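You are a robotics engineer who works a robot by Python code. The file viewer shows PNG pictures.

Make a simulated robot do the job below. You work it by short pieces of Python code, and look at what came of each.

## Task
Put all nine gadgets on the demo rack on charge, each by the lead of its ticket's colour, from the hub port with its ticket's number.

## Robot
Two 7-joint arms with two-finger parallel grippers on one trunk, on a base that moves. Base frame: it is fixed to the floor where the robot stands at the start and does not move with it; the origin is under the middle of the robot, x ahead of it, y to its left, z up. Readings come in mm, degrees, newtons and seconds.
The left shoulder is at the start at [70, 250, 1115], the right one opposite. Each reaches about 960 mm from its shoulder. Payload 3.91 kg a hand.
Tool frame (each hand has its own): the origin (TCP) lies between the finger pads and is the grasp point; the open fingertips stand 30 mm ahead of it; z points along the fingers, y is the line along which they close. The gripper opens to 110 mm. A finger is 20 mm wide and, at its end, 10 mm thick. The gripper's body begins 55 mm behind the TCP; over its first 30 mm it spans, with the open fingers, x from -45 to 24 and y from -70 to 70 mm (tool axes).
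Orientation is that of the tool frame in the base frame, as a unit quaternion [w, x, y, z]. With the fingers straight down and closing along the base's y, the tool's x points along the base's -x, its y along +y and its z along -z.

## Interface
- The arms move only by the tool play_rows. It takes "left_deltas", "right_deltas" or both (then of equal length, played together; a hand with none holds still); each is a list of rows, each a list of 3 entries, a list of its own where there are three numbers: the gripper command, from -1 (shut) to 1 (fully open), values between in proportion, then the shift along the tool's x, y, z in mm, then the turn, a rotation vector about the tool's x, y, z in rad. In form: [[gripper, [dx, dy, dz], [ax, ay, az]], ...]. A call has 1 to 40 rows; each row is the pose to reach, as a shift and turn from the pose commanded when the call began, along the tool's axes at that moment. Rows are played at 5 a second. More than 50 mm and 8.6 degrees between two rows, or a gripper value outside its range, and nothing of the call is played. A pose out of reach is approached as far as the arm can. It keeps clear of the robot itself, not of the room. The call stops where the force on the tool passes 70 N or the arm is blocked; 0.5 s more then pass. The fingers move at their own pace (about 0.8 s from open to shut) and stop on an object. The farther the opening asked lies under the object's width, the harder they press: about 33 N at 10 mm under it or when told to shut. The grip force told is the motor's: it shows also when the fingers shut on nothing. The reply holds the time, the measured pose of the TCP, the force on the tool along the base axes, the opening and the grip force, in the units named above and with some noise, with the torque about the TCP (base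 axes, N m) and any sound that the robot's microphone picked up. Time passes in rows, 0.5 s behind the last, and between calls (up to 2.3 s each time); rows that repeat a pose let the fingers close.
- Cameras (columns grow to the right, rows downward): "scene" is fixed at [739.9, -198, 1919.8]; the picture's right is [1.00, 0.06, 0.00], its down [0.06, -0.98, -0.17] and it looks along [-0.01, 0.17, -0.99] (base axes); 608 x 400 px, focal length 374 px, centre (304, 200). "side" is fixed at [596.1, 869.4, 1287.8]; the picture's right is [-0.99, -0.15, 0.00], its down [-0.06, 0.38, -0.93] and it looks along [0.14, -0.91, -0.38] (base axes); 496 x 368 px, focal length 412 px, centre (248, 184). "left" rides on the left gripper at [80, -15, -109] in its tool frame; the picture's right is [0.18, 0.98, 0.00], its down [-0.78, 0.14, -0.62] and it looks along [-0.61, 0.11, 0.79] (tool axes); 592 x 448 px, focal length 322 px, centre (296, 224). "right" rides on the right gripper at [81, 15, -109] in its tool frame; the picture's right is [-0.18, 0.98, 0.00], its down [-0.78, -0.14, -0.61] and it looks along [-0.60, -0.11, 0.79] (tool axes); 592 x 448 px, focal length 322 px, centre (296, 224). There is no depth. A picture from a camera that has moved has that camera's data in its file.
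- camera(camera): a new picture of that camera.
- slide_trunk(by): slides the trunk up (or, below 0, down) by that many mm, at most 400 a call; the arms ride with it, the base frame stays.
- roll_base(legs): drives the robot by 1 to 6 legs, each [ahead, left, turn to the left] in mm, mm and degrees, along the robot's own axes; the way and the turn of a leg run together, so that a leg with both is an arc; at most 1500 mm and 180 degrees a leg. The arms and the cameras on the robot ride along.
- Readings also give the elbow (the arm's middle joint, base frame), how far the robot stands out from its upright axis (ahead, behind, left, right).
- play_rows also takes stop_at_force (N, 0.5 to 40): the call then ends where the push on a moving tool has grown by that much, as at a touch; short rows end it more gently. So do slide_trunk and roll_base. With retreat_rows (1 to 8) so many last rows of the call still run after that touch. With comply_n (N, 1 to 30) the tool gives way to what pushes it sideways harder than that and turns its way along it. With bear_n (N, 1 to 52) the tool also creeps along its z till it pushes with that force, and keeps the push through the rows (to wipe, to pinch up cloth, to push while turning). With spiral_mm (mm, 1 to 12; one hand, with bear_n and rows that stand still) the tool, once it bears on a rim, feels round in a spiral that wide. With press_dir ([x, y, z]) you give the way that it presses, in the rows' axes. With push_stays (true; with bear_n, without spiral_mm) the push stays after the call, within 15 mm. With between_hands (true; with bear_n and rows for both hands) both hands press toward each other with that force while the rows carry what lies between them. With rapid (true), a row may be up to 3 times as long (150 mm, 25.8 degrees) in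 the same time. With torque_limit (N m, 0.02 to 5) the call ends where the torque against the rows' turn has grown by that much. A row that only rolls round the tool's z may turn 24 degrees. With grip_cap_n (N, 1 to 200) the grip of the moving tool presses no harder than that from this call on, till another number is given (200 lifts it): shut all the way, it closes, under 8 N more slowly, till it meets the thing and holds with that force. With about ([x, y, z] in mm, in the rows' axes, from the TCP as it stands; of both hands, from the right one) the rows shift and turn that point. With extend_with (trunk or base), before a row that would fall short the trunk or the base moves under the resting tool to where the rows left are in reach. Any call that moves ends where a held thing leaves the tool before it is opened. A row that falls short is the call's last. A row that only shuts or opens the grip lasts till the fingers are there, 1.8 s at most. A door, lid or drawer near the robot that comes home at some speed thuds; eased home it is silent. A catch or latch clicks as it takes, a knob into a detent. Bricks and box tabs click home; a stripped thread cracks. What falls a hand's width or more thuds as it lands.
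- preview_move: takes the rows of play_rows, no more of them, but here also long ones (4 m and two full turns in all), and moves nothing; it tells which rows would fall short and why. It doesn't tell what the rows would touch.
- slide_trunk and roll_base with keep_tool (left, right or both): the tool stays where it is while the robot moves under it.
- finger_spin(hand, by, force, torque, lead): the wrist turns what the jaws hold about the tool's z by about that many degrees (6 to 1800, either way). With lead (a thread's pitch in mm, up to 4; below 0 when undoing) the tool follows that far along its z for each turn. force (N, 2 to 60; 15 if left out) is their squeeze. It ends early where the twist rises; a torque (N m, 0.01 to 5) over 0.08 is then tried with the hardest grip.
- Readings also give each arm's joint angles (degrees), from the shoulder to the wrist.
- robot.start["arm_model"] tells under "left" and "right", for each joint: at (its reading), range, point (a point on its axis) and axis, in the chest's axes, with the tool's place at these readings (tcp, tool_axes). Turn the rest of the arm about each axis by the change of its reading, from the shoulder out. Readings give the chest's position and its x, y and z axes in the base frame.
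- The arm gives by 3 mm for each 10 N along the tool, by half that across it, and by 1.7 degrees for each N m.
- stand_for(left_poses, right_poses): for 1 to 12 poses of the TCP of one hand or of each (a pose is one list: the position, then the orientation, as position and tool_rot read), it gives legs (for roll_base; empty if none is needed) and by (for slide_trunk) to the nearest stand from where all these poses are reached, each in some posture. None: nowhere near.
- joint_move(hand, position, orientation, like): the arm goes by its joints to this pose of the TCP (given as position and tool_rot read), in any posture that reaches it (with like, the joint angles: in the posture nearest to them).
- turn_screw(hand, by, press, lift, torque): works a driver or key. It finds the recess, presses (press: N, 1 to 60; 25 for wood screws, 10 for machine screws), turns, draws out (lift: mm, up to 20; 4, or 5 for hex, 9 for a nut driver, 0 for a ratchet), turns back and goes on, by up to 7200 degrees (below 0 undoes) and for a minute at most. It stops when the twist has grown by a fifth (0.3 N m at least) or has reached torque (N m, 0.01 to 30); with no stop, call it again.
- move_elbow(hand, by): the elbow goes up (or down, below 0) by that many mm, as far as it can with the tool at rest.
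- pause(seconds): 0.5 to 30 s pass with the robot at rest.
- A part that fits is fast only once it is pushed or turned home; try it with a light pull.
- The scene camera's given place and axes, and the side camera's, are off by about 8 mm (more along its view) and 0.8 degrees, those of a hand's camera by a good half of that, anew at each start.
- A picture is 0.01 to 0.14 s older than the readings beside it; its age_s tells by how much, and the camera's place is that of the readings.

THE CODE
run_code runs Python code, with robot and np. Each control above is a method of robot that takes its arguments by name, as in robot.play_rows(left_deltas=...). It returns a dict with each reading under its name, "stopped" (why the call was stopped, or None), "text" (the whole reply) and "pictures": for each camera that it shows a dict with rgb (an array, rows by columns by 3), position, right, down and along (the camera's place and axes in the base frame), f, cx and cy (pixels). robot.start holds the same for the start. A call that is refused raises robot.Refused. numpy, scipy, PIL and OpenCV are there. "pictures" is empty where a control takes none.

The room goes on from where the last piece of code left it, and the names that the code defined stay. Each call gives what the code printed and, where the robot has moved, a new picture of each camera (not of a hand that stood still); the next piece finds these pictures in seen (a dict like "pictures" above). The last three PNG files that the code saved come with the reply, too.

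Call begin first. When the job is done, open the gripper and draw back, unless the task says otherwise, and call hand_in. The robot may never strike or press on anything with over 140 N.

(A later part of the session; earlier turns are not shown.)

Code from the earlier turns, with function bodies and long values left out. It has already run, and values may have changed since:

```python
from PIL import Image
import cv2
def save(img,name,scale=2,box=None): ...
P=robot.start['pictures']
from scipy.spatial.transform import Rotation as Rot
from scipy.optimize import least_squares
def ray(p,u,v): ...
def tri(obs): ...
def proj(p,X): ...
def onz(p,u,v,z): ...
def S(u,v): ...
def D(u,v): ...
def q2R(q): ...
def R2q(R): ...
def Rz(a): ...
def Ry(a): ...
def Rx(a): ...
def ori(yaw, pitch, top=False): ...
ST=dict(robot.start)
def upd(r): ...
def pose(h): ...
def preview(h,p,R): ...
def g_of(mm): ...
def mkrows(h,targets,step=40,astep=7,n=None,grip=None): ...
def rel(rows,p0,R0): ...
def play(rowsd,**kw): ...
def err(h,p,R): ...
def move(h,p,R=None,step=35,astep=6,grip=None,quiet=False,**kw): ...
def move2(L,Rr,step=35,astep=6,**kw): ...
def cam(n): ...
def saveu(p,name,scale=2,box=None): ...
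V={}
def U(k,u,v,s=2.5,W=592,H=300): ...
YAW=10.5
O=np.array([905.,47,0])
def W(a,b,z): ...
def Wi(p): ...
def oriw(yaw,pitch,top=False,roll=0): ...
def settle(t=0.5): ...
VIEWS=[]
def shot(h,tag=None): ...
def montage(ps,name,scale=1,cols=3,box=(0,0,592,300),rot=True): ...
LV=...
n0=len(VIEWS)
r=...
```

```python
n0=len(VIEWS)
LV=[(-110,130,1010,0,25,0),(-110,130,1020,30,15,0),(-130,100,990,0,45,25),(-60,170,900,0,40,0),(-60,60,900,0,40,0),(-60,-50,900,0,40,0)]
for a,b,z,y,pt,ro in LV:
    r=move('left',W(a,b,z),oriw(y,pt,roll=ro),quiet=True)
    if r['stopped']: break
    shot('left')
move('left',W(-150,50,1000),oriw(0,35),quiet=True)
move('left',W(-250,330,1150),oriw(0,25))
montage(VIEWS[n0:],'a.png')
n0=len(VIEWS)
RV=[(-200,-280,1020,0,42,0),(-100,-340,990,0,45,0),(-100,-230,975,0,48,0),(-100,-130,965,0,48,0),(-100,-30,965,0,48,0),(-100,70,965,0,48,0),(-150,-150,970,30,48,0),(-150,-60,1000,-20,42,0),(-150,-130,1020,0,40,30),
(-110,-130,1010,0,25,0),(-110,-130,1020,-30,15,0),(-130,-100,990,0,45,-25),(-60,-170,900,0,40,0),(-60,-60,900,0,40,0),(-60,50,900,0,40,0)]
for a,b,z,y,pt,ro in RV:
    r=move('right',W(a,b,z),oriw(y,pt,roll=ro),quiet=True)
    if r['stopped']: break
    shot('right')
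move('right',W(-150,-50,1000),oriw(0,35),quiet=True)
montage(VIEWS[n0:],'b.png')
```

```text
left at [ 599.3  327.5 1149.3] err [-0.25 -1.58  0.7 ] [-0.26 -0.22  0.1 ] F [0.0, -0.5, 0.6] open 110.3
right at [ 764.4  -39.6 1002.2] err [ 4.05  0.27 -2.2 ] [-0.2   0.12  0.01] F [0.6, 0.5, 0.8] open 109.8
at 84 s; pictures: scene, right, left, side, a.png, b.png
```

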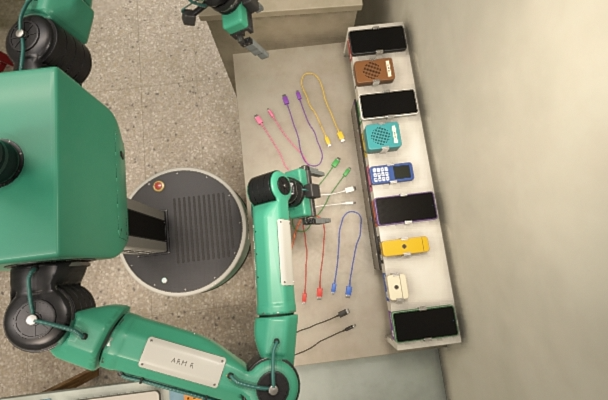

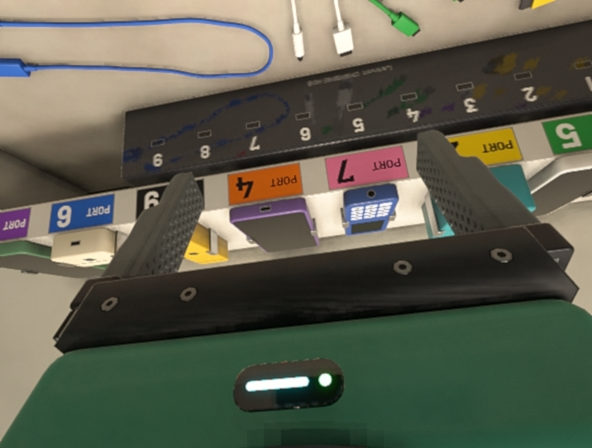

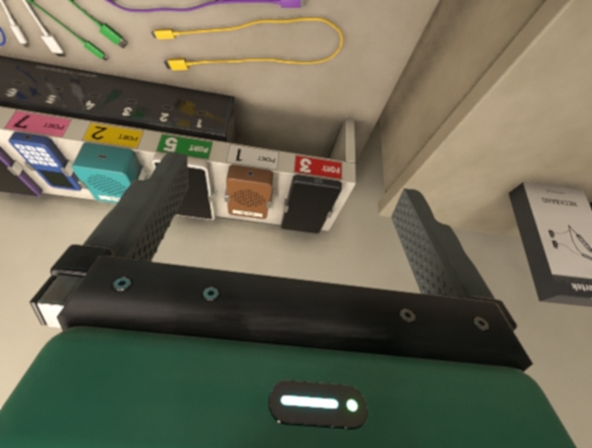

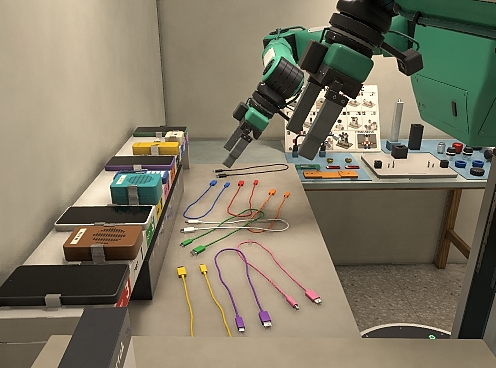

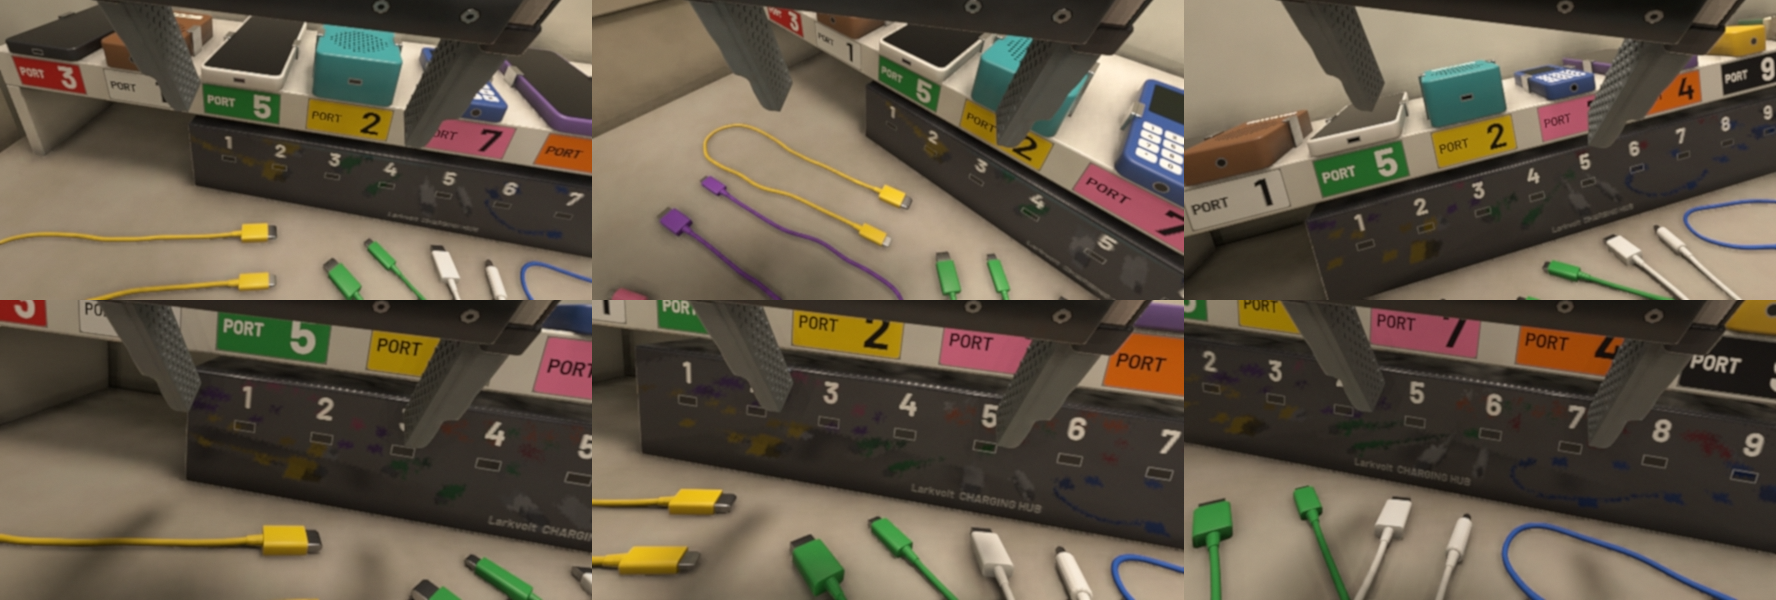

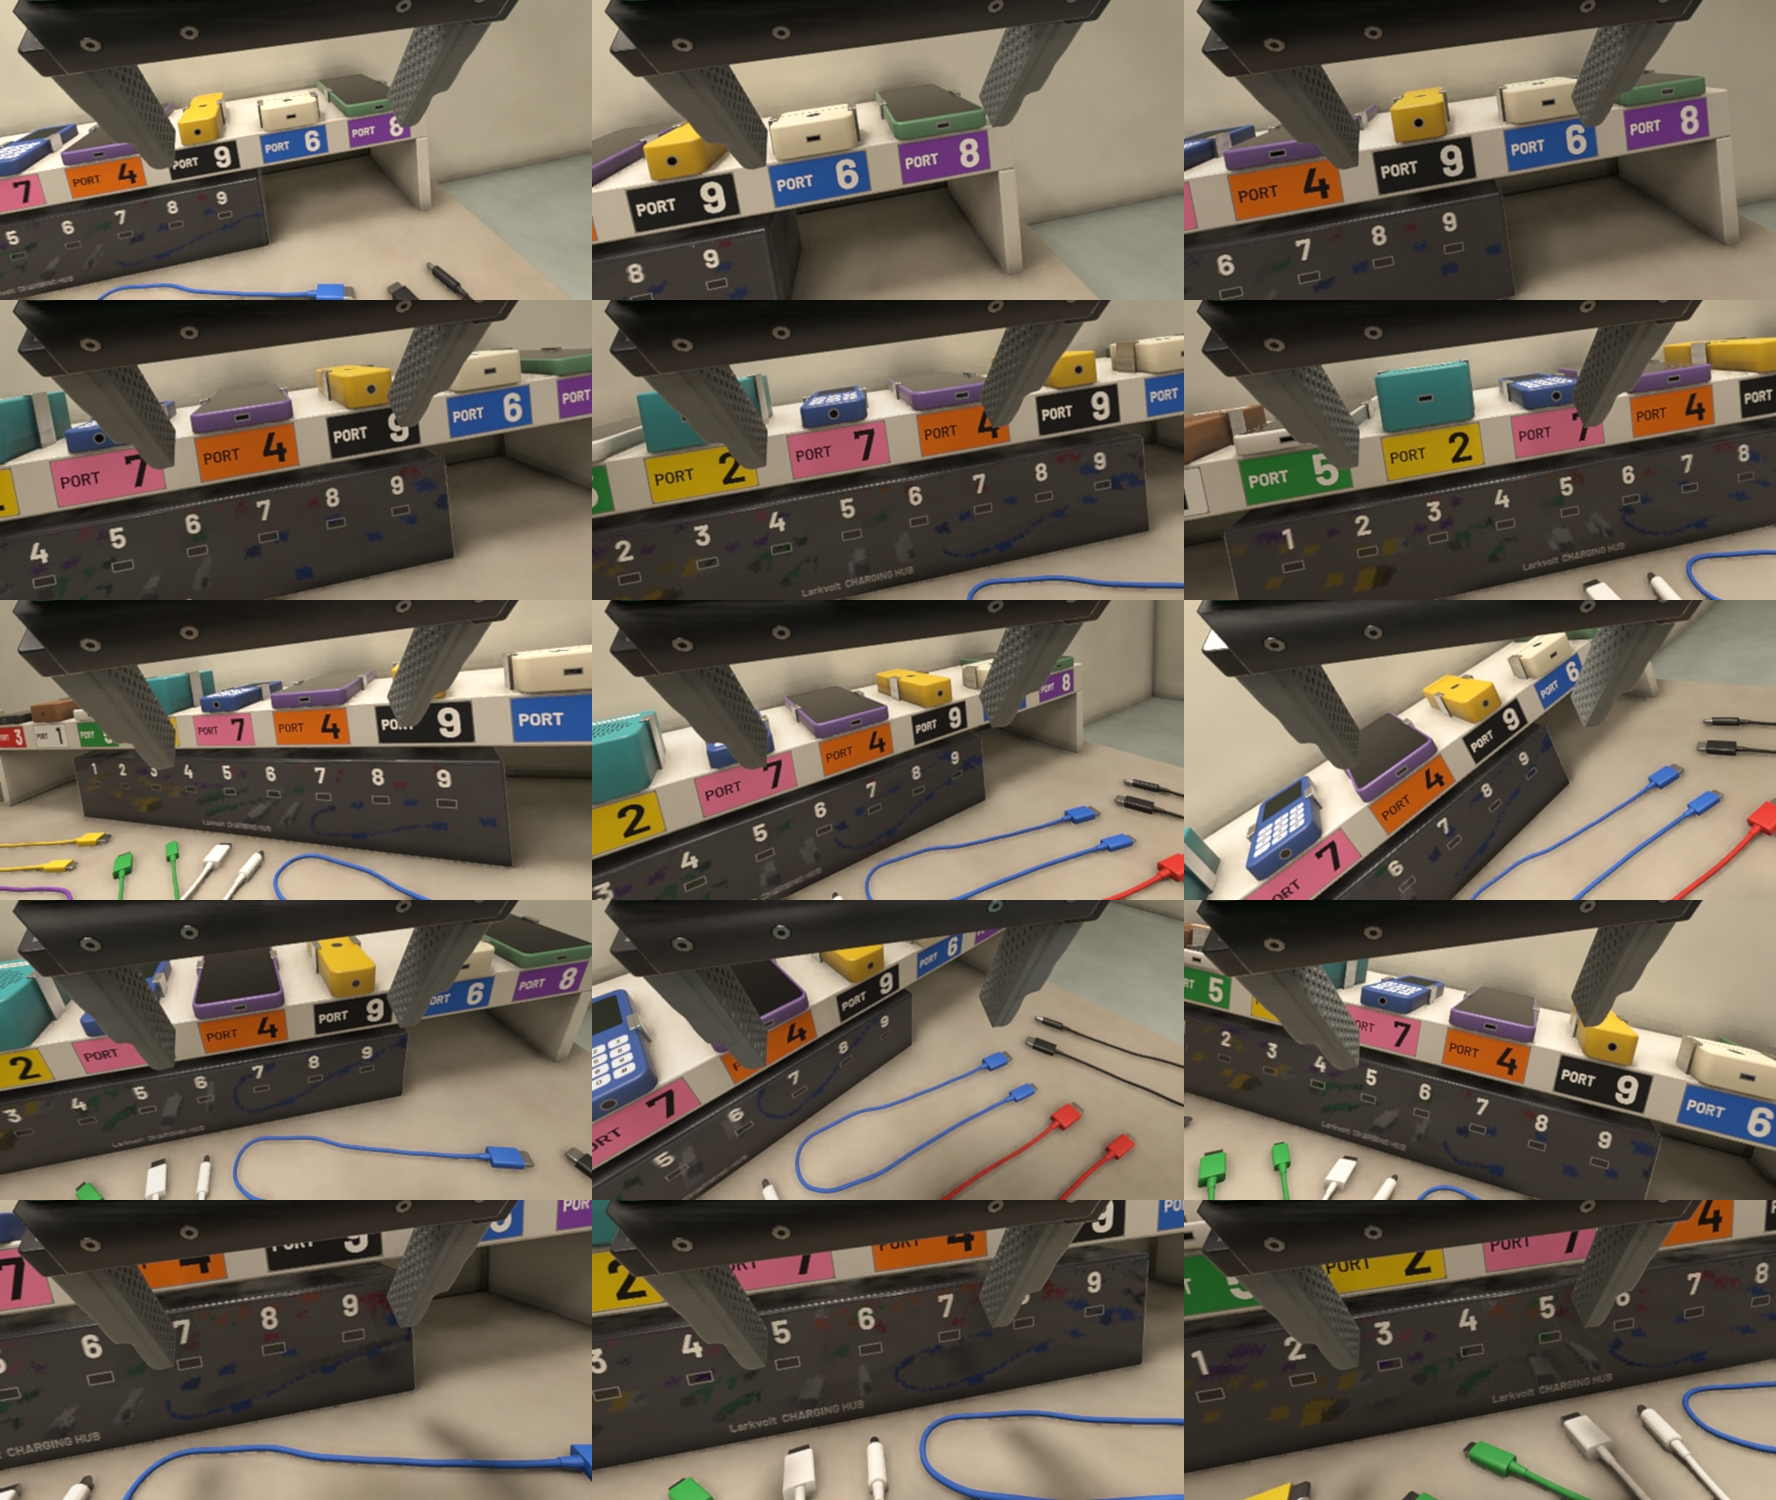

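```python
move('right',W(-250,-330,1150),oriw(0,25))
def rect(p,org,eu,ev,nu,nv,res,mask=None):
    uu,vv=np.meshgrid((np.arange(nu)-(nu-1)/2)*res,(np.arange(nv)-(nv-1)/2)*res)
    X=np.asarray(org)+uu[...,None]*np.asarray(eu)+vv[...,None]*np.asarray(ev)
    uv=proj(p,X).astype(np.float32)-0.5
    im=cv2.remap(p['rgb'].astype(np.uint8),uv[...,0],uv[...,1],cv2.INTER_CUBIC,borderMode=cv2.BORDER_CONSTANT)
    if mask is None: return im
    return im,cv2.remap(mask,uv[...,0],uv[...,1],cv2.INTER_NEAREST,borderMode=cv2.BORDER_CONSTANT)
EB=Rz(YAW)@np.array([0,1.,0]);EA=Rz(YAW)@np.array([1.,0,0]);EZ=np.array([0,0,1.])
ims=[rect(VIEWS[i],W(5,0,895),-EB,-EZ,1800,380,0.5) for i in (2,4,19,17)]
Image.fromarray(np.vstack(ims)).save('a.png')
saveu(VIEWS[13],'b.png',4,(150,0,592,220))
# mask of the gripper in each hand camera (fingers open)
MASK={}
for h,poly in (('left',[(20,330),(50,235),(160,143),(195,145),(195,200),(165,255),(405,275),(385,215),(398,182),(425,182),(470,230),(520,295),(545,370),(592,380),(592,448),(0,448)]),
               ('right',[(0,400),(50,330),(90,270),(135,205),(172,165),(198,165),(212,200),(190,262),(440,225),(410,175),(410,125),(445,122),(490,158),(545,215),(580,235),(592,300),(592,448),(0,448)])):
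    m=np.full((448,592),255,np.uint8);cv2.fillPoly(m,[np.array(poly)],0);MASK[h]=m
Image.fromarray(np.hstack([(VIEWS[i]['rgb']*(0.5+0.5*(MASK[VIEWS[i]['hand']][...,None]>0))).astype(np.uint8) for i in(4,19)])).save('c.png')
```

```text
right at [ 717.3 -320.9 1151.2] err [ 2.02 -2.13 -1.2 ] [ 0.28 -0.28  0.33] F [0.1, 0.5, -0.3] open 109.8
at 87 s; pictures: scene, right, side, a.png, b.png, c.png
```

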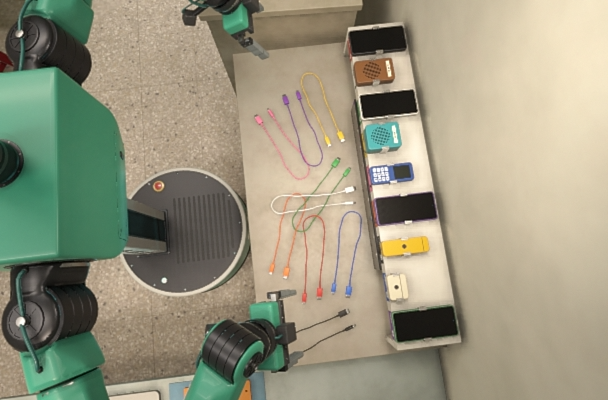

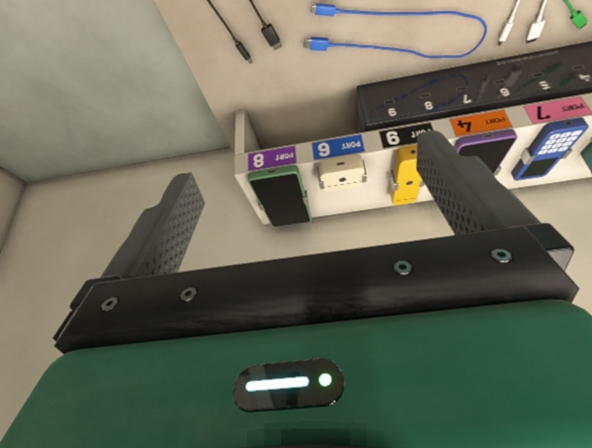

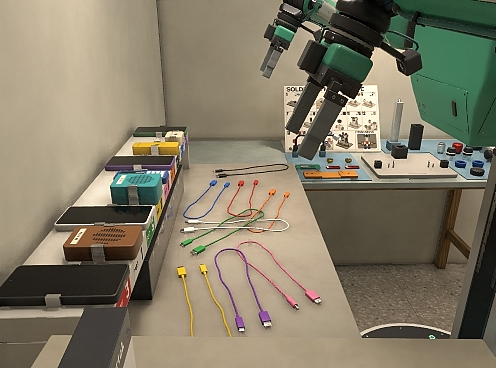

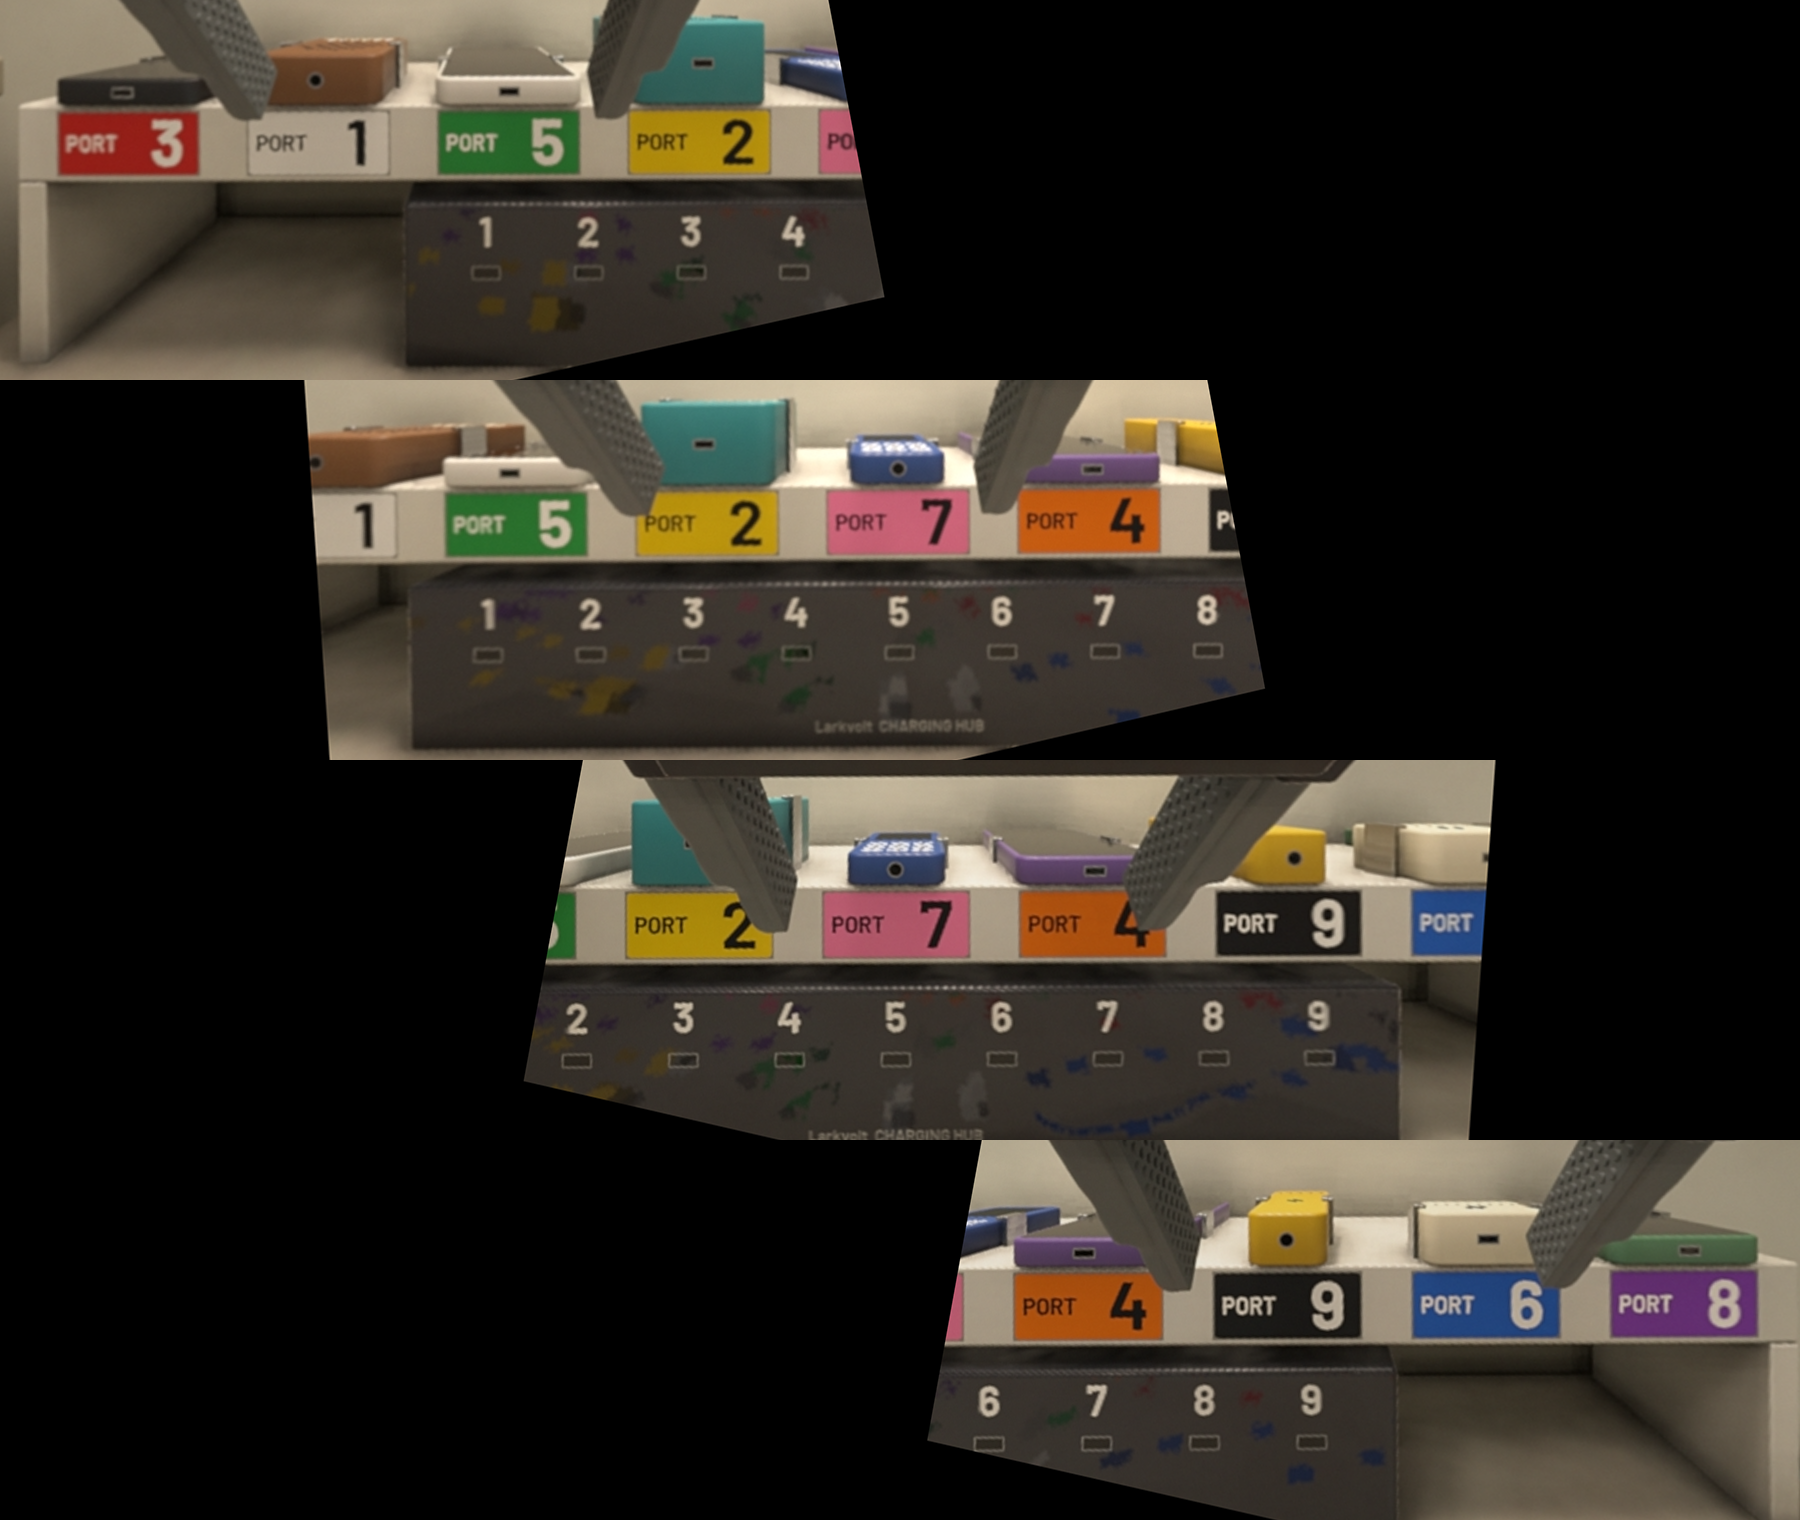

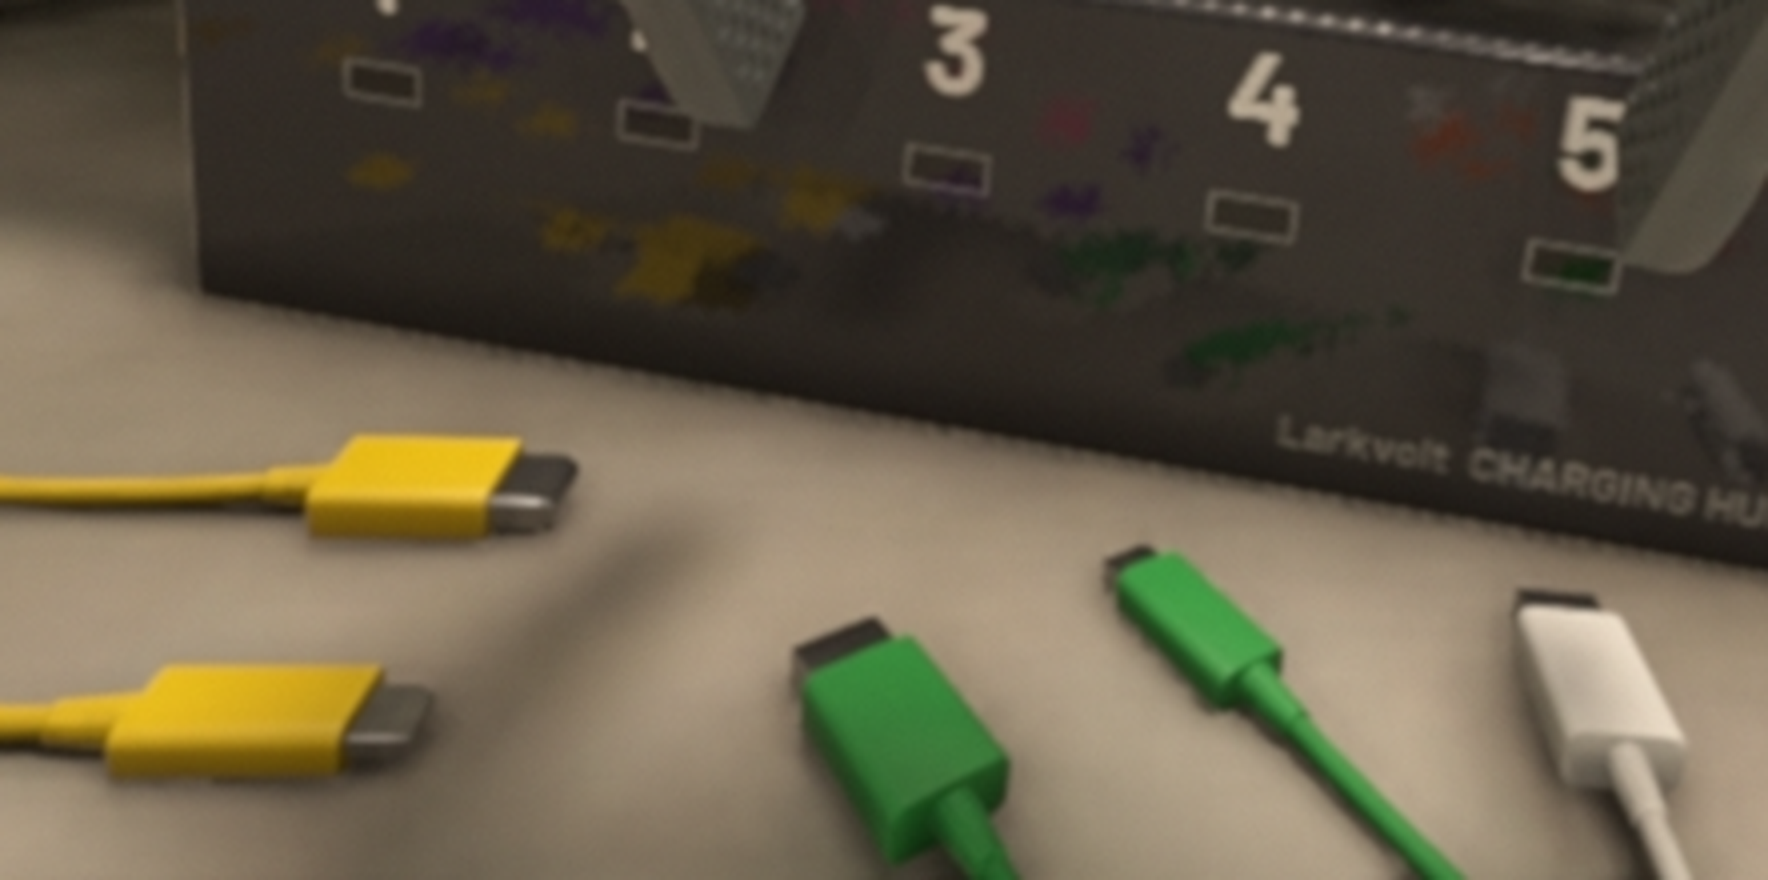

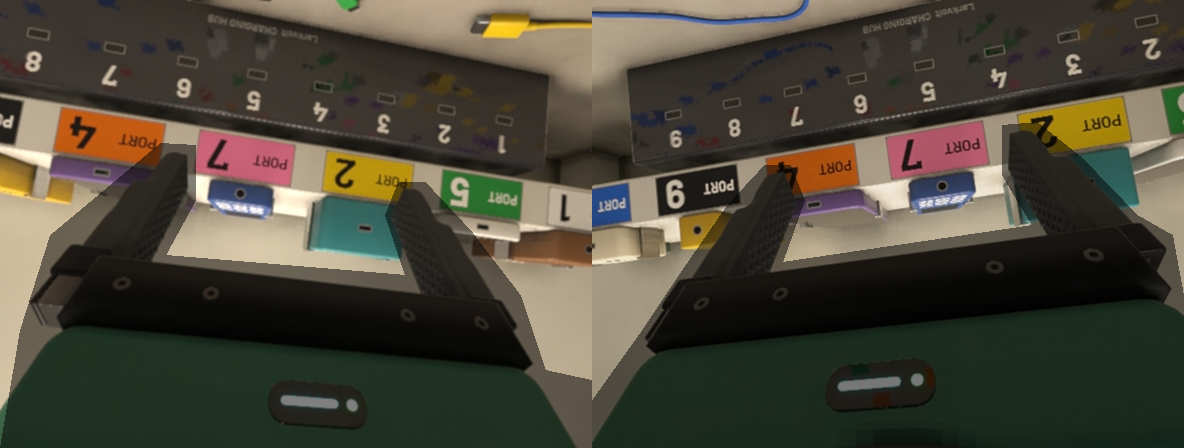

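```python
CAL={'left':np.zeros(6),'right':np.zeros(6)}   # shift (camera axes, mm), turn (deg)
def camR(p): 
    R=np.stack([p['right'],p['down'],p['along']],1); u,s,vt=np.linalg.svd(R); return u@vt
def corr(p,c=None,df=0):
    c=CAL[p['hand']] if c is None else c
    R=camR(p); q=dict(p); q['position']=np.array(p['position'])+R@c[:3]
    R=R@Rot.from_rotvec(np.radians(c[3:6])).as_matrix()
    q['right'],q['down'],q['along']=R.T; q['f']=p['f']+df
    return q
FE={}  # name: [pos, half w, half h, ref view]
def seed(vi,u,v,a=5):  # from the rectified picture
    return W(a,(899.5-u)*0.5,895-(v-189.5)*0.5)
for k,(vi,u,v) in enumerate([(2,486,272),(2,589,272),(2,691,272),(4,796,273),(4,899,272),(4,1002,272),(19,1108,298),(17,1204,303),(17,1312,302)]):
    FE['hd%d'%(k+1)]=[seed(vi,u,v-40),9,11,vi]; FE['hp%d'%(k+1)]=[seed(vi,u,v),10,6,vi]
for k,(vi,u,v) in enumerate([(2,128,143),(2,318,143),(2,508,143),(2,698,142),(4,898,142),(4,1089,141),(19,1288,163),(17,1486,165),(17,1684,164)]):
    FE['td%d'%k]=[seed(vi,u+38,v),11,13,vi]; FE['tp%d'%k]=[seed(vi,u-37,v),14,8,vi]
for k,(vi,u,v) in enumerate([(2,122,92),(2,315,79),(2,509,91),(2,703,63),(4,898,88),(4,1093,89),(17,1287,99),(17,1488,99),(17,1690,111)]):
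    FE['g%d'%k]=[seed(vi,u,v),8,5,vi]
REFPIX={k:proj(VIEWS[f[3]],f[0]) for k,f in FE.items()}
def gray(im): return cv2.cvtColor(im,cv2.COLOR_RGB2GRAY).astype(np.float32)
def subpix(m,i,j):
    dx=dy=0
    if 0<j<m.shape[1]-1: dx=0.5*(m[i,j-1]-m[i,j+1])/(m[i,j-1]-2*m[i,j]+m[i,j+1]-1e-9)
    if 0<i<m.shape[0]-1: dy=0.5*(m[i-1,j]-m[i+1,j])/(m[i-1,j]-2*m[i,j]+m[i+1,j]-1e-9)
    return j+dx,i+dy
def onplane(p,uv,X,n):
    o,d=ray(p,*uv); return o+d*((X-o)@n)/(d@n)
def track(search,thr=0.8,res=0.25,views=None):
    obs=[]; CV=[corr(p) for p in VIEWS]
    for k,(X,hw,hh,vi) in FE.items():
        Xr=onplane(CV[vi],REFPIX[k],X,EA)
        T=gray(rect(CV[vi],Xr,-EB,-EZ,int(2*hw/res)+1,int(2*hh/res)+1,res))
        for j,p in enumerate(CV):
            if views is not None and j not in views: continue
            d=X-p['position']; dist=np.linalg.norm(d)
            if d@p['along']<50 or dist>420 or d@EA/dist<0.5: continue
            I,m=rect(p,X,-EB,-EZ,int(2*(hw+search)/res)+1,int(2*(hh+search)/res)+1,res,MASK[p['hand']])
            M=cv2.matchTemplate(gray(I),T,cv2.TM_CCOEFF_NORMED)
            i0,j0=np.unravel_index(M.argmax(),M.shape)
            if M[i0,j0]<thr or m[i0:i0+T.shape[0],j0:j0+T.shape[1]].min()==0: continue
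            x,y=subpix(M,i0,j0); Y=X-EB*(x-(M.shape[1]-1)/2)*res-EZ*(y-(M.shape[0]-1)/2)*res
            obs.append((k,j,proj(p,Y)))
    return obs
def BA(obs,withf=False):
    keys=list(FE); ki={k:i for i,k in enumerate(keys)}
    byv={}
    for k,j,uv in obs: byv.setdefault(j,[]).append((ki[k],uv))
    byv={j:(np.array([a for a,b in v]),np.array([b for a,b in v])) for j,v in byv.items()}
    X0=np.array([FE[k][0] for k in keys])
    def fun(x):
        X=x[14:].reshape(-1,3); out=[]
        for j,(idx,uv) in byv.items():
            p=VIEWS[j]; L=p['hand']=='left'
            out.append((proj(corr(p,x[:6] if L else x[6:12],x[12] if L else x[13]),X[idx])-uv).ravel())
        out.append(x[12:14]*(0.001 if withf else 100)); out.append((X-X0).ravel()*1e-3)
        return np.concatenate(out)
    s=least_squares(fun,np.r_[CAL['left'],CAL['right'],0,0,X0.ravel()],loss='soft_l1',f_scale=0.5)
    e=fun(s.x); n=0; per={}
    for j,(idx,uv) in byv.items():
        ee=e[n:n+2*len(idx)].reshape(-1,2); n+=2*len(idx); per[j]=(len(idx),np.median(ee,0),np.median(np.linalg.norm(ee,axis=1)))
    print('n',len(obs),'median',np.median(np.abs(e[:n])),'L',s.x[:6],'R',s.x[6:12],'df',s.x[12:14])
    return s.x,keys,per
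for search in (12,5,3):
    obs=track(search); x,keys,per=BA(obs)
    CAL['left'],CAL['right']=x[:6].copy(),x[6:12].copy()
    for k,X in zip(keys,x[14:].reshape(-1,3)): FE[k][0]=X
for j,v in per.items(): print(j,v)
for k in keys: print(k,Wi(FE[k][0]),sum(o[0]==k for o in obs))
_=BA(obs,True)
```

```text
n 433 median 0.4369041440506649 L [ 0.72 -0.3  -9.37  0.16 -0.48  0.58] R [ 0.03  8.71 -1.58  0.33 -0.82  0.04] df [-0. -0.]
n 495 median 0.4851162094620207 L [ 0.42 -0.85 -9.59  0.16 -0.5   0.59] R [-0.2   8.17 -1.78  0.23 -0.89  0.1 ] df [-0. -0.]
n 496 median 0.48737737664636427 L [ 0.41 -0.8  -9.59  0.18 -0.5   0.59] R [-0.2   8.13 -1.8   0.22 -0.89  0.1 ] df [-0. -0.]
0 (13, array([-0.35,  0.17]), np.float64(0.3818528135390726))
1 (12, array([ 0.02, -0.2 ]), np.float64(0.29122431755932976))
2 (17, array([0.22, 1.17]), np.float64(1.1744693474012073))
3 (20, array([-0.51,  0.09]), np.float64(0.5390016060102545))
4 (26, array([-1.39, -1.23]), np.float64(1.862636761297689))
6 (18, array([ 1.19, -0.31]), np.float64(1.2253650851181408))
7 (19, array([ 1.42, -0.99]), np.float64(1.6509931431924063))
8 (17, array([0.67, 0.74]), np.float64(1.0171479236698873))
9 (23, array([-0.3 , -0.68]), np.float64(0.8102811798084913))
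10 (14, array([-0.31, -0.15]), np.float64(0.727864380034202))
11 (23, array([-0.56,  0.59]), np.float64(0.8636271989957324))
12 (7, array([ 0.13, -0.04]), np.float64(0.32324277114275346))
13 (8, array([-0.5 , -1.05]), np.float64(1.1732290292077874))
20 (25, array([ 0.46, -0.27]), np.float64(0.5755661347770038))
29 (10, array([ 0.93, -0.96]), np.float64(1.3026317804520229))
5 (23, array([0.19, 1.16]), np.float64(1.3499000626088251))
14 (11, array([1.2 , 1.06]), np.float64(1.7379934312864254))
19 (24, array([-0.34,  0.46]), np.float64(0.6299012304158663))
26 (24, array([-0.12,  0.47]), np.float64(0.5062568470447225))
18 (20, array([-0.2 , -0.41]), np.float64(0.4826789005758533))
22 (18, array([-2.41,  1.22]), np.float64(2.6993379284773424))
24 (20, array([0.25, 0.36]), np.float64(0.5705674328979828))
21 (19, array([-0.35, -0.53]), np.float64(0.7472746129241221))
28 (7, array([0.27, 0.76]), np.float64(0.8019959988619093))
25 (13, array([ 0.61, -0.23]), np.float64(0.7074650845684224))
17 (16, array([-0.3 ,  0.27]), np.float64(0.5672101990537552))
23 (18, array([-0.09, -0.17]), np.float64(0.3008130859490246))
27 (5, array([-0.08,  0.11]), np.float64(0.28659030789559176))
15 (14, array([ 0.03, -1.57]), np.float64(1.5949177041482576))
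16 (12, array([ 0.25, -0.62]), np.float64(0.6701977750344684))
hd1 [  0.34 204.82 871.22] 14
hp1 [  0.27 204.98 850.87] 14
hd2 [  0.27 152.38 870.49] 17
hp2 [ -0.07 152.48 850.27] 15
hd3 [ -0.68 100.53 870.56] 16
hp3 [ -0.73 100.99 850.17] 13
hd4 [ -1.87  48.84 870.61] 18
hp4 [ -2.15  48.91 850.32] 18
hd5 [ -1.59  -3.38 870.38] 16
hp5 [ -2.64  -3.18 850.5 ] 15
hd6 [ -2.44 -55.4  869.96] 17
hp6 [ -2.48 -55.2  849.68] 19
hd7 [  -3.13 -107.4   869.96] 17
hp7 [  -3.39 -107.14  850.44] 18
hd8 [  -3.68 -159.    869.43] 17
hp8 [  -4.64 -158.97  850.47] 15
hd9 [  -3.87 -211.43  869.26] 15
hp9 [  -4.33 -211.39  850.09] 13
td0 [  6.36 370.18 916.25] 6
tp0 [  7.85 409.56 916.13] 3
td1 [  3.17 270.98 916.15] 7
tp1 [  4.75 310.51 915.94] 5
td2 [  4.19 173.36 914.84] 9
tp2 [  4.52 212.07 915.28] 10
td3 [  0.02  76.2  915.99] 11
tp3 [  3.81 114.21 915.  ] 10
td4 [  1.82 -23.04 915.03] 11
tp4 [  1.53  15.72 915.6 ] 9
td5 [   0.15 -120.69  915.23] 10
tp5 [  1.07 -82.31 915.13] 13
td6 [   0.3  -218.12  914.78] 9
tp6 [   0.53 -180.51  915.1 ] 10
td7 [  -1.35 -315.72  915.57] 4
tp7 [  -0.75 -278.85  915.36] 9
td8 [  -2.51 -413.14  915.31] 3
tp8 [  -1.73 -376.39  915.45] 4
g0 [  3.3  390.11 943.38] 4
g1 [  0.99 291.06 949.47] 6
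g2 [ -0.43 192.76 943.  ] 9
g3 [ -1.07  94.51 956.68] 9
g4 [ -2.18  -3.17 943.34] 10
g5 [  -3.11 -101.36  942.64] 10
g6 [  -3.25 -199.51  948.34] 8
g7 [  -5.2  -296.69  948.91] 7
g8 [  -6.04 -394.46  942.36] 3
n 496 median 0.4770803185620167 L [ 0.4  -1.02 -8.55  0.14 -0.5   0.59] R [-0.19  8.04 -1.53  0.2  -0.89  0.1 ] df [-1.38 -0.38]
at 87 s; pictures: none, as the robot has not moved
```

```python
for i in range(6):
    settle(); p=cam('left'); tp,tR=pose('left')
    print(tp,ST['left_tool_rot'],p['position'],np.array(p['along'])*1000,tR.T@(p['position']-tp),ST['left_joint angles'],ST['chest position'])
for h in('left','right'):
    A=np.array([np.r_[p['tR'].T@(p['position']-p['tp']),np.degrees(Rot.from_matrix(p['tR'].T@camR(p)).as_rotvec())] for p in VIEWS if p['hand']==h])
    print(h,A.mean(0),A.std(0))
```

```text
[ 599.8  326.9 1147.7] [0.214, -0.088, 0.973, 0.022] [ 484.6  291.6 1214. ] [ 846.   267.8 -461.1] [  80.74  -13.58 -110.5 ] [99.1, 75.2, -85.0, 133.7, -100.2, 85.5, -121.4] [193.8, -80.3, 1244.2]
[ 598.9  327.1 1148.8] [0.214, -0.088, 0.973, 0.022] [ 484.6  291.6 1214. ] [ 846.   267.9 -461. ] [  80.43  -13.95 -109.15] [99.1, 75.2, -85.0, 133.7, -100.2, 85.5, -121.4] [193.8, -80.3, 1244.2]
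[ 598.9  327.1 1148.8] [0.214, -0.088, 0.973, 0.022] [ 484.6  291.6 1214. ] [ 846.   267.9 -461.1] [  80.43  -13.95 -109.15] [99.1, 75.2, -85.0, 133.7, -100.2, 85.5, -121.4] [193.8, -80.3, 1244.2]
[ 598.9  327.1 1148.7] [0.214, -0.088, 0.973, 0.022] [ 484.6  291.6 1214. ] [ 846.   267.8 -461.1] [  80.38  -13.95 -109.24] [99.1, 75.2, -85.0, 133.7, -100.2, 85.5, -121.4] [193.8, -80.3, 1244.2]
[ 598.9  327.1 1148.7] [0.214, -0.088, 0.973, 0.022] [ 484.6  291.6 1214. ] [ 845.9  267.9 -461.1] [  80.38  -13.95 -109.24] [99.1, 75.2, -85.0, 133.7, -100.2, 85.5, -121.4] [193.8, -80.3, 1244.2]
[ 598.9  327.1 1148.7] [0.214, -0.088, 0.973, 0.022] [ 484.6  291.6 1214. ] [ 845.9  267.9 -461.1] [  80.38  -13.95 -109.24] [99.1, 75.2, -85.0, 133.7, -100.2, 85.5, -121.4] [193.8, -80.3, 1244.2]
left [  80.28  -14.18 -109.08  -31.55  -26.32   76.6 ] [1.15 1.02 0.89 0.1  0.09 0.07]
right [  81.19   14.67 -109.06  -27.62  -33.1    96.15] [0.7  1.06 0.85 0.08 0.1  0.05]
at 90 s; pictures: scene, side
```

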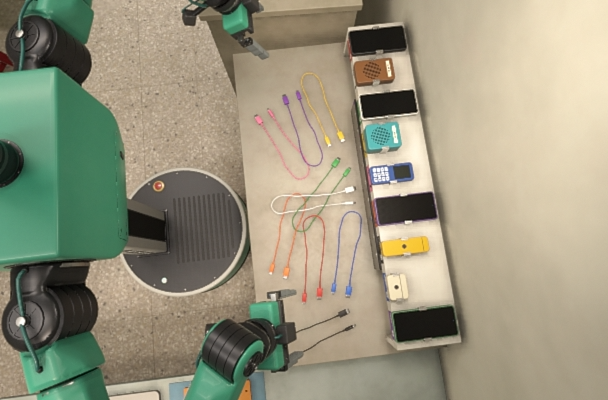

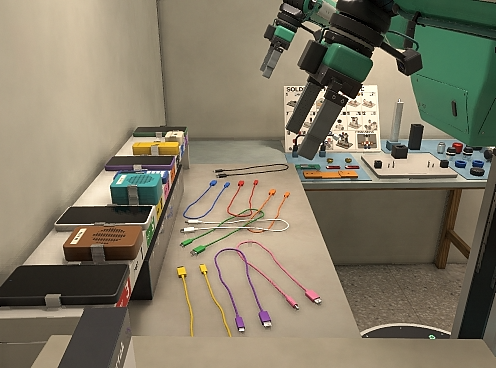

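```python
MNT={}
for h in('left','right'):
    vs=[p for p in VIEWS if p['hand']==h]
    MNT[h]=(np.mean([p['tR'].T@(p['position']-p['tp']) for p in vs],0),Rot.from_matrix([p['tR'].T@camR(p) for p in vs]).mean().as_matrix())
print(MNT)
def fuse(p):
    # nominal camera pose from both readings
    t,M=MNT[p['hand']]; R=Rot.from_matrix([camR(p),p['tR']@M]).mean([0.7,0.3]).as_matrix()
    return 0.5*(np.array(p['position'])+p['tp']+R@M.T@t),R
def mkcam(p,pos,R,f=None):
    q=dict(p);q['position']=pos;q['right'],q['down'],q['along']=R.T
    if f: q['f']=f
    return q
def rv(v): return Rot.from_rotvec(np.radians(v)).as_matrix()
def corr(p,c=None,df=0,d=None):
    c=CAL[p['hand']] if c is None else c
    if 'fz' not in p: p['fz']=fuse(p)
    pos,R=p['fz']; d=p.get('adj',np.zeros(6)) if d is None else d
    R=rv(d[3:])@R; pos=pos+d[:3]
    return mkcam(p,pos+R@c[:3],R@rv(c[3:6]),p['f']+df)
from scipy.sparse import lil_matrix
def BA2(obs,withf=False,sp=0.6,sr=0.08,spx=0.2):
    keys=list(FE); ki={k:i for i,k in enumerate(keys)}; nv=len(VIEWS)
    byv={}
    for k,j,uv in obs: byv.setdefault(j,[]).append((ki[k],uv))
    byv={j:(np.array([a for a,b in v]),np.array([b for a,b in v])) for j,v in byv.items()}
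    X0=np.array([FE[k][0] for k in keys]); sg=np.array([sp]*3+[sr]*3)
    def fun(x):
        Dv=x[16:16+6*nv].reshape(-1,6);X=x[16+6*nv:].reshape(-1,3); out=[]
        for j,(idx,uv) in byv.items():
            p=VIEWS[j]; L=p['hand']=='left'
            q=proj(corr(p,x[:6] if L else x[6:12],x[12] if L else x[13],Dv[j]),X[idx])
            c=np.array([296,224.]);q=c+(q-c)*(1+(x[14] if L else x[15])*0.01*(((q-c)/322)**2).sum(1,keepdims=True))
            out.append(((q-uv)/spx).ravel())
        out.append((Dv/sg).ravel()); out.append(x[12:16]*(0.001 if withf else 1000)); out.append((X-X0).ravel()*1e-3)
        return np.concatenate(out)
    x0=np.r_[CAL['left'],CAL['right'],0,0,0,0,np.array([p.get('adj',np.zeros(6)) for p in VIEWS]).ravel(),X0.ravel()]
    s=least_squares(fun,x0,loss='soft_l1',f_scale=2,x_scale='jac',max_nfev=25)
    e=fun(s.x); n=2*len(obs); Dv=s.x[16:16+6*nv].reshape(-1,6)
    cov=np.linalg.pinv(s.jac.T@s.jac)
    print('n',len(obs),'median px',np.median(np.abs(e[:n]))*spx,'\nL',s.x[:6],'R',s.x[6:12],'df,k',s.x[12:16],'\nsd',np.sqrt(np.diag(cov)[:16]),'view sd',Dv.std(0))
    return s.x,keys,Dv
for it in range(2):
    x,keys,Dv=BA2(obs)
    CAL['left'],CAL['right']=x[:6].copy(),x[6:12].copy()
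    for p,d in zip(VIEWS,Dv): p['adj']=d.copy()
    for k,X in zip(keys,x[16+6*len(VIEWS):].reshape(-1,3)): FE[k][0]=X
    if it==0: obs=track(2)
for k in keys: print(k,Wi(FE[k][0]))
_=BA2(obs,True)
```

```text
{'left': (array([  80.28,  -14.18, -109.08]), array([[ 0.18, -0.78, -0.61],
       [ 0.98,  0.14,  0.11],
       [-0.  , -0.61,  0.79]])), 'right': (array([  81.19,   14.67, -109.06]), array([[-0.18, -0.78, -0.61],
       [ 0.98, -0.14, -0.11],
       [ 0.  , -0.62,  0.79]]))}
n 496 median px 0.021009425626715483 
L [ 0.21 -1.09 -9.8   0.32 -0.24  0.38] R [-1.94  5.9  -2.38 -0.13 -0.54  0.2 ] df,k [-0. -0.  0.  0.] 
sd [0.53 0.7  0.61 0.07 0.06 0.06 0.53 0.71 0.61 0.07 0.06 0.06 0.   0.   0.   0.  ] view sd [0.37 0.39 0.37 0.03 0.03 0.03]
n 495 median px 0.02042138459317755 
L [ 0.21 -1.11 -9.79  0.32 -0.25  0.39] R [-1.94  5.91 -2.37 -0.13 -0.54  0.2 ] df,k [-0. -0.  0.  0.] 
sd [0.53 0.7  0.61 0.07 0.06 0.06 0.53 0.71 0.61 0.07 0.06 0.06 0.   0.   0.   0.  ] view sd [0.37 0.39 0.37 0.03 0.03 0.03]
hd1 [ -0.59 205.26 869.99]
hp1 [ -1.   205.37 849.9 ]
hd2 [ -0.93 152.94 869.88]
hp2 [ -1.27 153.   849.75]
hd3 [ -1.26 101.18 869.77]
hp3 [ -1.68 101.45 849.59]
hd4 [ -1.61  49.31 869.59]
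hp4 [ -1.9   49.37 849.44]
hd5 [ -1.96  -2.94 869.78]
hp5 [ -2.34  -2.76 849.7 ]
hd6 [ -2.31 -55.06 869.48]
hp6 [ -2.61 -54.87 849.28]
hd7 [  -2.64 -107.25  869.18]
hp7 [  -3.1  -107.02  849.76]
hd8 [  -2.99 -158.85  868.52]
hp8 [  -3.31 -158.89  849.32]
hd9 [  -3.4  -211.2   868.77]
hp9 [  -3.67 -211.15  849.54]
td0 [  4.34 370.26 914.72]
tp0 [  4.73 409.18 914.78]
td1 [  3.61 272.04 914.42]
tp1 [  3.79 310.76 914.52]
td2 [  2.92 174.01 914.08]
tp2 [  3.17 212.67 914.28]
td3 [  2.24  76.24 914.32]
tp3 [  2.54 114.82 914.44]
td4 [  1.64 -22.5  914.3 ]
tp4 [  1.89  16.04 914.57]
td5 [   0.97 -120.6   914.19]
tp5 [  1.23 -82.1  914.41]
td6 [   0.27 -217.85  914.44]
tp6 [   0.56 -180.32  914.58]
td7 [  -0.48 -315.85  914.18]
tp7 [  -0.18 -278.84  914.34]
td8 [  -1.11 -413.91  914.21]
tp8 [  -0.88 -376.73  914.4 ]
g0 [  0.47 389.96 941.95]
g1 [ -0.47 291.65 948.22]
g2 [ -1.09 193.32 941.77]
g3 [ -1.66  95.11 955.64]
g4 [ -2.2   -2.89 942.83]
g5 [  -2.9  -101.22  941.7 ]
g6 [  -3.64 -199.37  947.94]
g7 [  -4.36 -296.87  947.59]
g8 [  -5.   -395.15  941.4 ]
n 495 median px 0.02009715139394075 
L [ 0.22 -1.09 -9.65  0.32 -0.25  0.39] R [-1.94  5.93 -2.32 -0.12 -0.54  0.19] df,k [-0.16 -0.04  0.    0.  ] 
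sd [0.53 0.71 0.79 0.07 0.06 0.06 0.53 0.72 0.81 0.07 0.07 0.06 0.62 0.67 0.06 0.06] view sd [0.37 0.39 0.37 0.03 0.03 0.03]
at 90 s; pictures: none, as the robot has not moved
```

```python
H=np.array([Wi(FE['hp%d'%i][0]) for i in range(1,10)]);G=np.array([Wi(FE['td%d'%i][0]) for i in range(9)])
sl=np.polyfit(G[:,1],G[:,0],1)[0];print(np.degrees(sl),np.degrees(np.polyfit(H[:,1],H[:,0],1)[0]))
YAW=YAW-np.degrees(sl);O=FE['hp5'][0].copy();O[2]=0
EB=Rz(YAW)@np.array([0,1.,0]);EA=Rz(YAW)@np.array([1.,0,0]);print(YAW,O)
CV=[corr(p) for p in VIEWS]
def avgpatch(k,hw,hh,res):
    X=FE[k][0];acc=0;ws=0
    for kk,j,uv in obs:
        if kk!=k: continue
        w=1/np.linalg.norm(X-CV[j]['position'])**4
        I,m=rect(CV[j],X,-EB,-EZ,int(2*hw/res)+1,int(2*hh/res)+1,res,MASK[CV[j]['hand']])
        ww=w*(m>0)[...,None]+1e-20;acc=acc+I*ww;ws=ws+ww
    return (acc/ws).astype(np.uint8)
PORT={};tiles=[]
for k in ['hp%d'%i for i in range(1,10)]+['g%d'%i for i in range(9)]:
    res=0.1;I=avgpatch(k,14,9,res);g=gray(I);cy,cx=90,140
    hw,hh=(85,50) if k[0]=='h' else (65,42)
    T=g[cy-hh:cy+hh+1,cx-hw:cx+hw+1][::-1,::-1].copy()
    M=cv2.matchTemplate(g,T,cv2.TM_CCOEFF_NORMED);i0,j0=np.unravel_index(M.argmax(),M.shape);x_,y_=subpix(M,i0,j0)
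    dx=(x_+hw-cx)/2*res;dy=(y_+hh-cy)/2*res
    PORT[k]=FE[k][0]-EB*dx-EZ*dy;print(k,Wi(PORT[k]),round(M.max(),2))
    I=I.copy();cv2.drawMarker(I,(int(round(cx+dx/res)),int(round(cy+dy/res))),(0,255,0),cv2.MARKER_CROSS,12);tiles.append(I)
Image.fromarray(np.vstack([np.hstack(tiles[i:i+6]) for i in(0,6,12)])).save('a.png')
import pickle;pickle.dump((VIEWS,FE,PORT,CAL,MNT,YAW,O,REFPIX),open('cal.pkl','wb'))
# true camera pose in the tool frame
CT={h:(MNT[h][0]+MNT[h][1]@CAL[h][:3],MNT[h][1]@rv(CAL[h][3:])) for h in MNT}
def toolcam(h,p=None): return mkcam(p or {'cx':296.,'cy':224.,'f':322.},*CT[h])
print(CT['left'][0],CT['right'][0])
out=[]
for i in (13,28):
    p=VIEWS[i];c=toolcam(p['hand'],p);im=cv2.resize(p['rgb'].astype(np.uint8),None,fx=3,fy=3,interpolation=cv2.INTER_CUBIC)
    for s in(-1,1):
        pts=proj(c,[[10,55*s,-30],[10,55*s,30],[-10,55*s,30],[-10,55*s,-30]])*3
        cv2.polylines(im,[np.round(pts).astype(np.int32)],False,(255,0,0),1)
    out.append(im[330:830,300:1600])
Image.fromarray(np.vstack(out)).save('b.png')
```

```text
0.395708303749974 0.37279438856637986
10.104291696250026 [903.21  43.86   0.  ]
hp1 [ -0.1  208.29 849.6 ] 0.99
hp2 [ -0.01 156.22 849.54] 0.99
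hp3 [ -0.06 104.13 849.6 ] 0.99
hp4 [  0.08  52.04 849.57] 0.98
hp5 [  0.    -0.01 849.56] 0.99
hp6 [  0.09 -52.04 849.55] 0.99
hp7 [  -0.04 -104.08  849.59] 0.98
hp8 [   0.11 -156.14  849.56] 0.98
hp9 [   0.1  -208.16  849.59] 0.99
g0 [  0.1  392.74 941.78] 0.97
g1 [ -0.17 294.4  947.78] 0.99
g2 [ -0.11 196.24 941.62] 0.95
g3 [  0.01  98.08 955.73] 0.99
g4 [  0.14   0.01 942.69] 0.96
g5 [  0.12 -98.11 941.68] 0.95
g6 [   0.05 -196.13  947.62] 0.99
g7 [   0.01 -294.13  947.66] 0.99
g8 [   0.05 -392.05  941.72] 0.96
[  87.1   -15.21 -116.12] [  78.38   12.18 -114.56]
at 90 s; pictures: a.png, b.png
```

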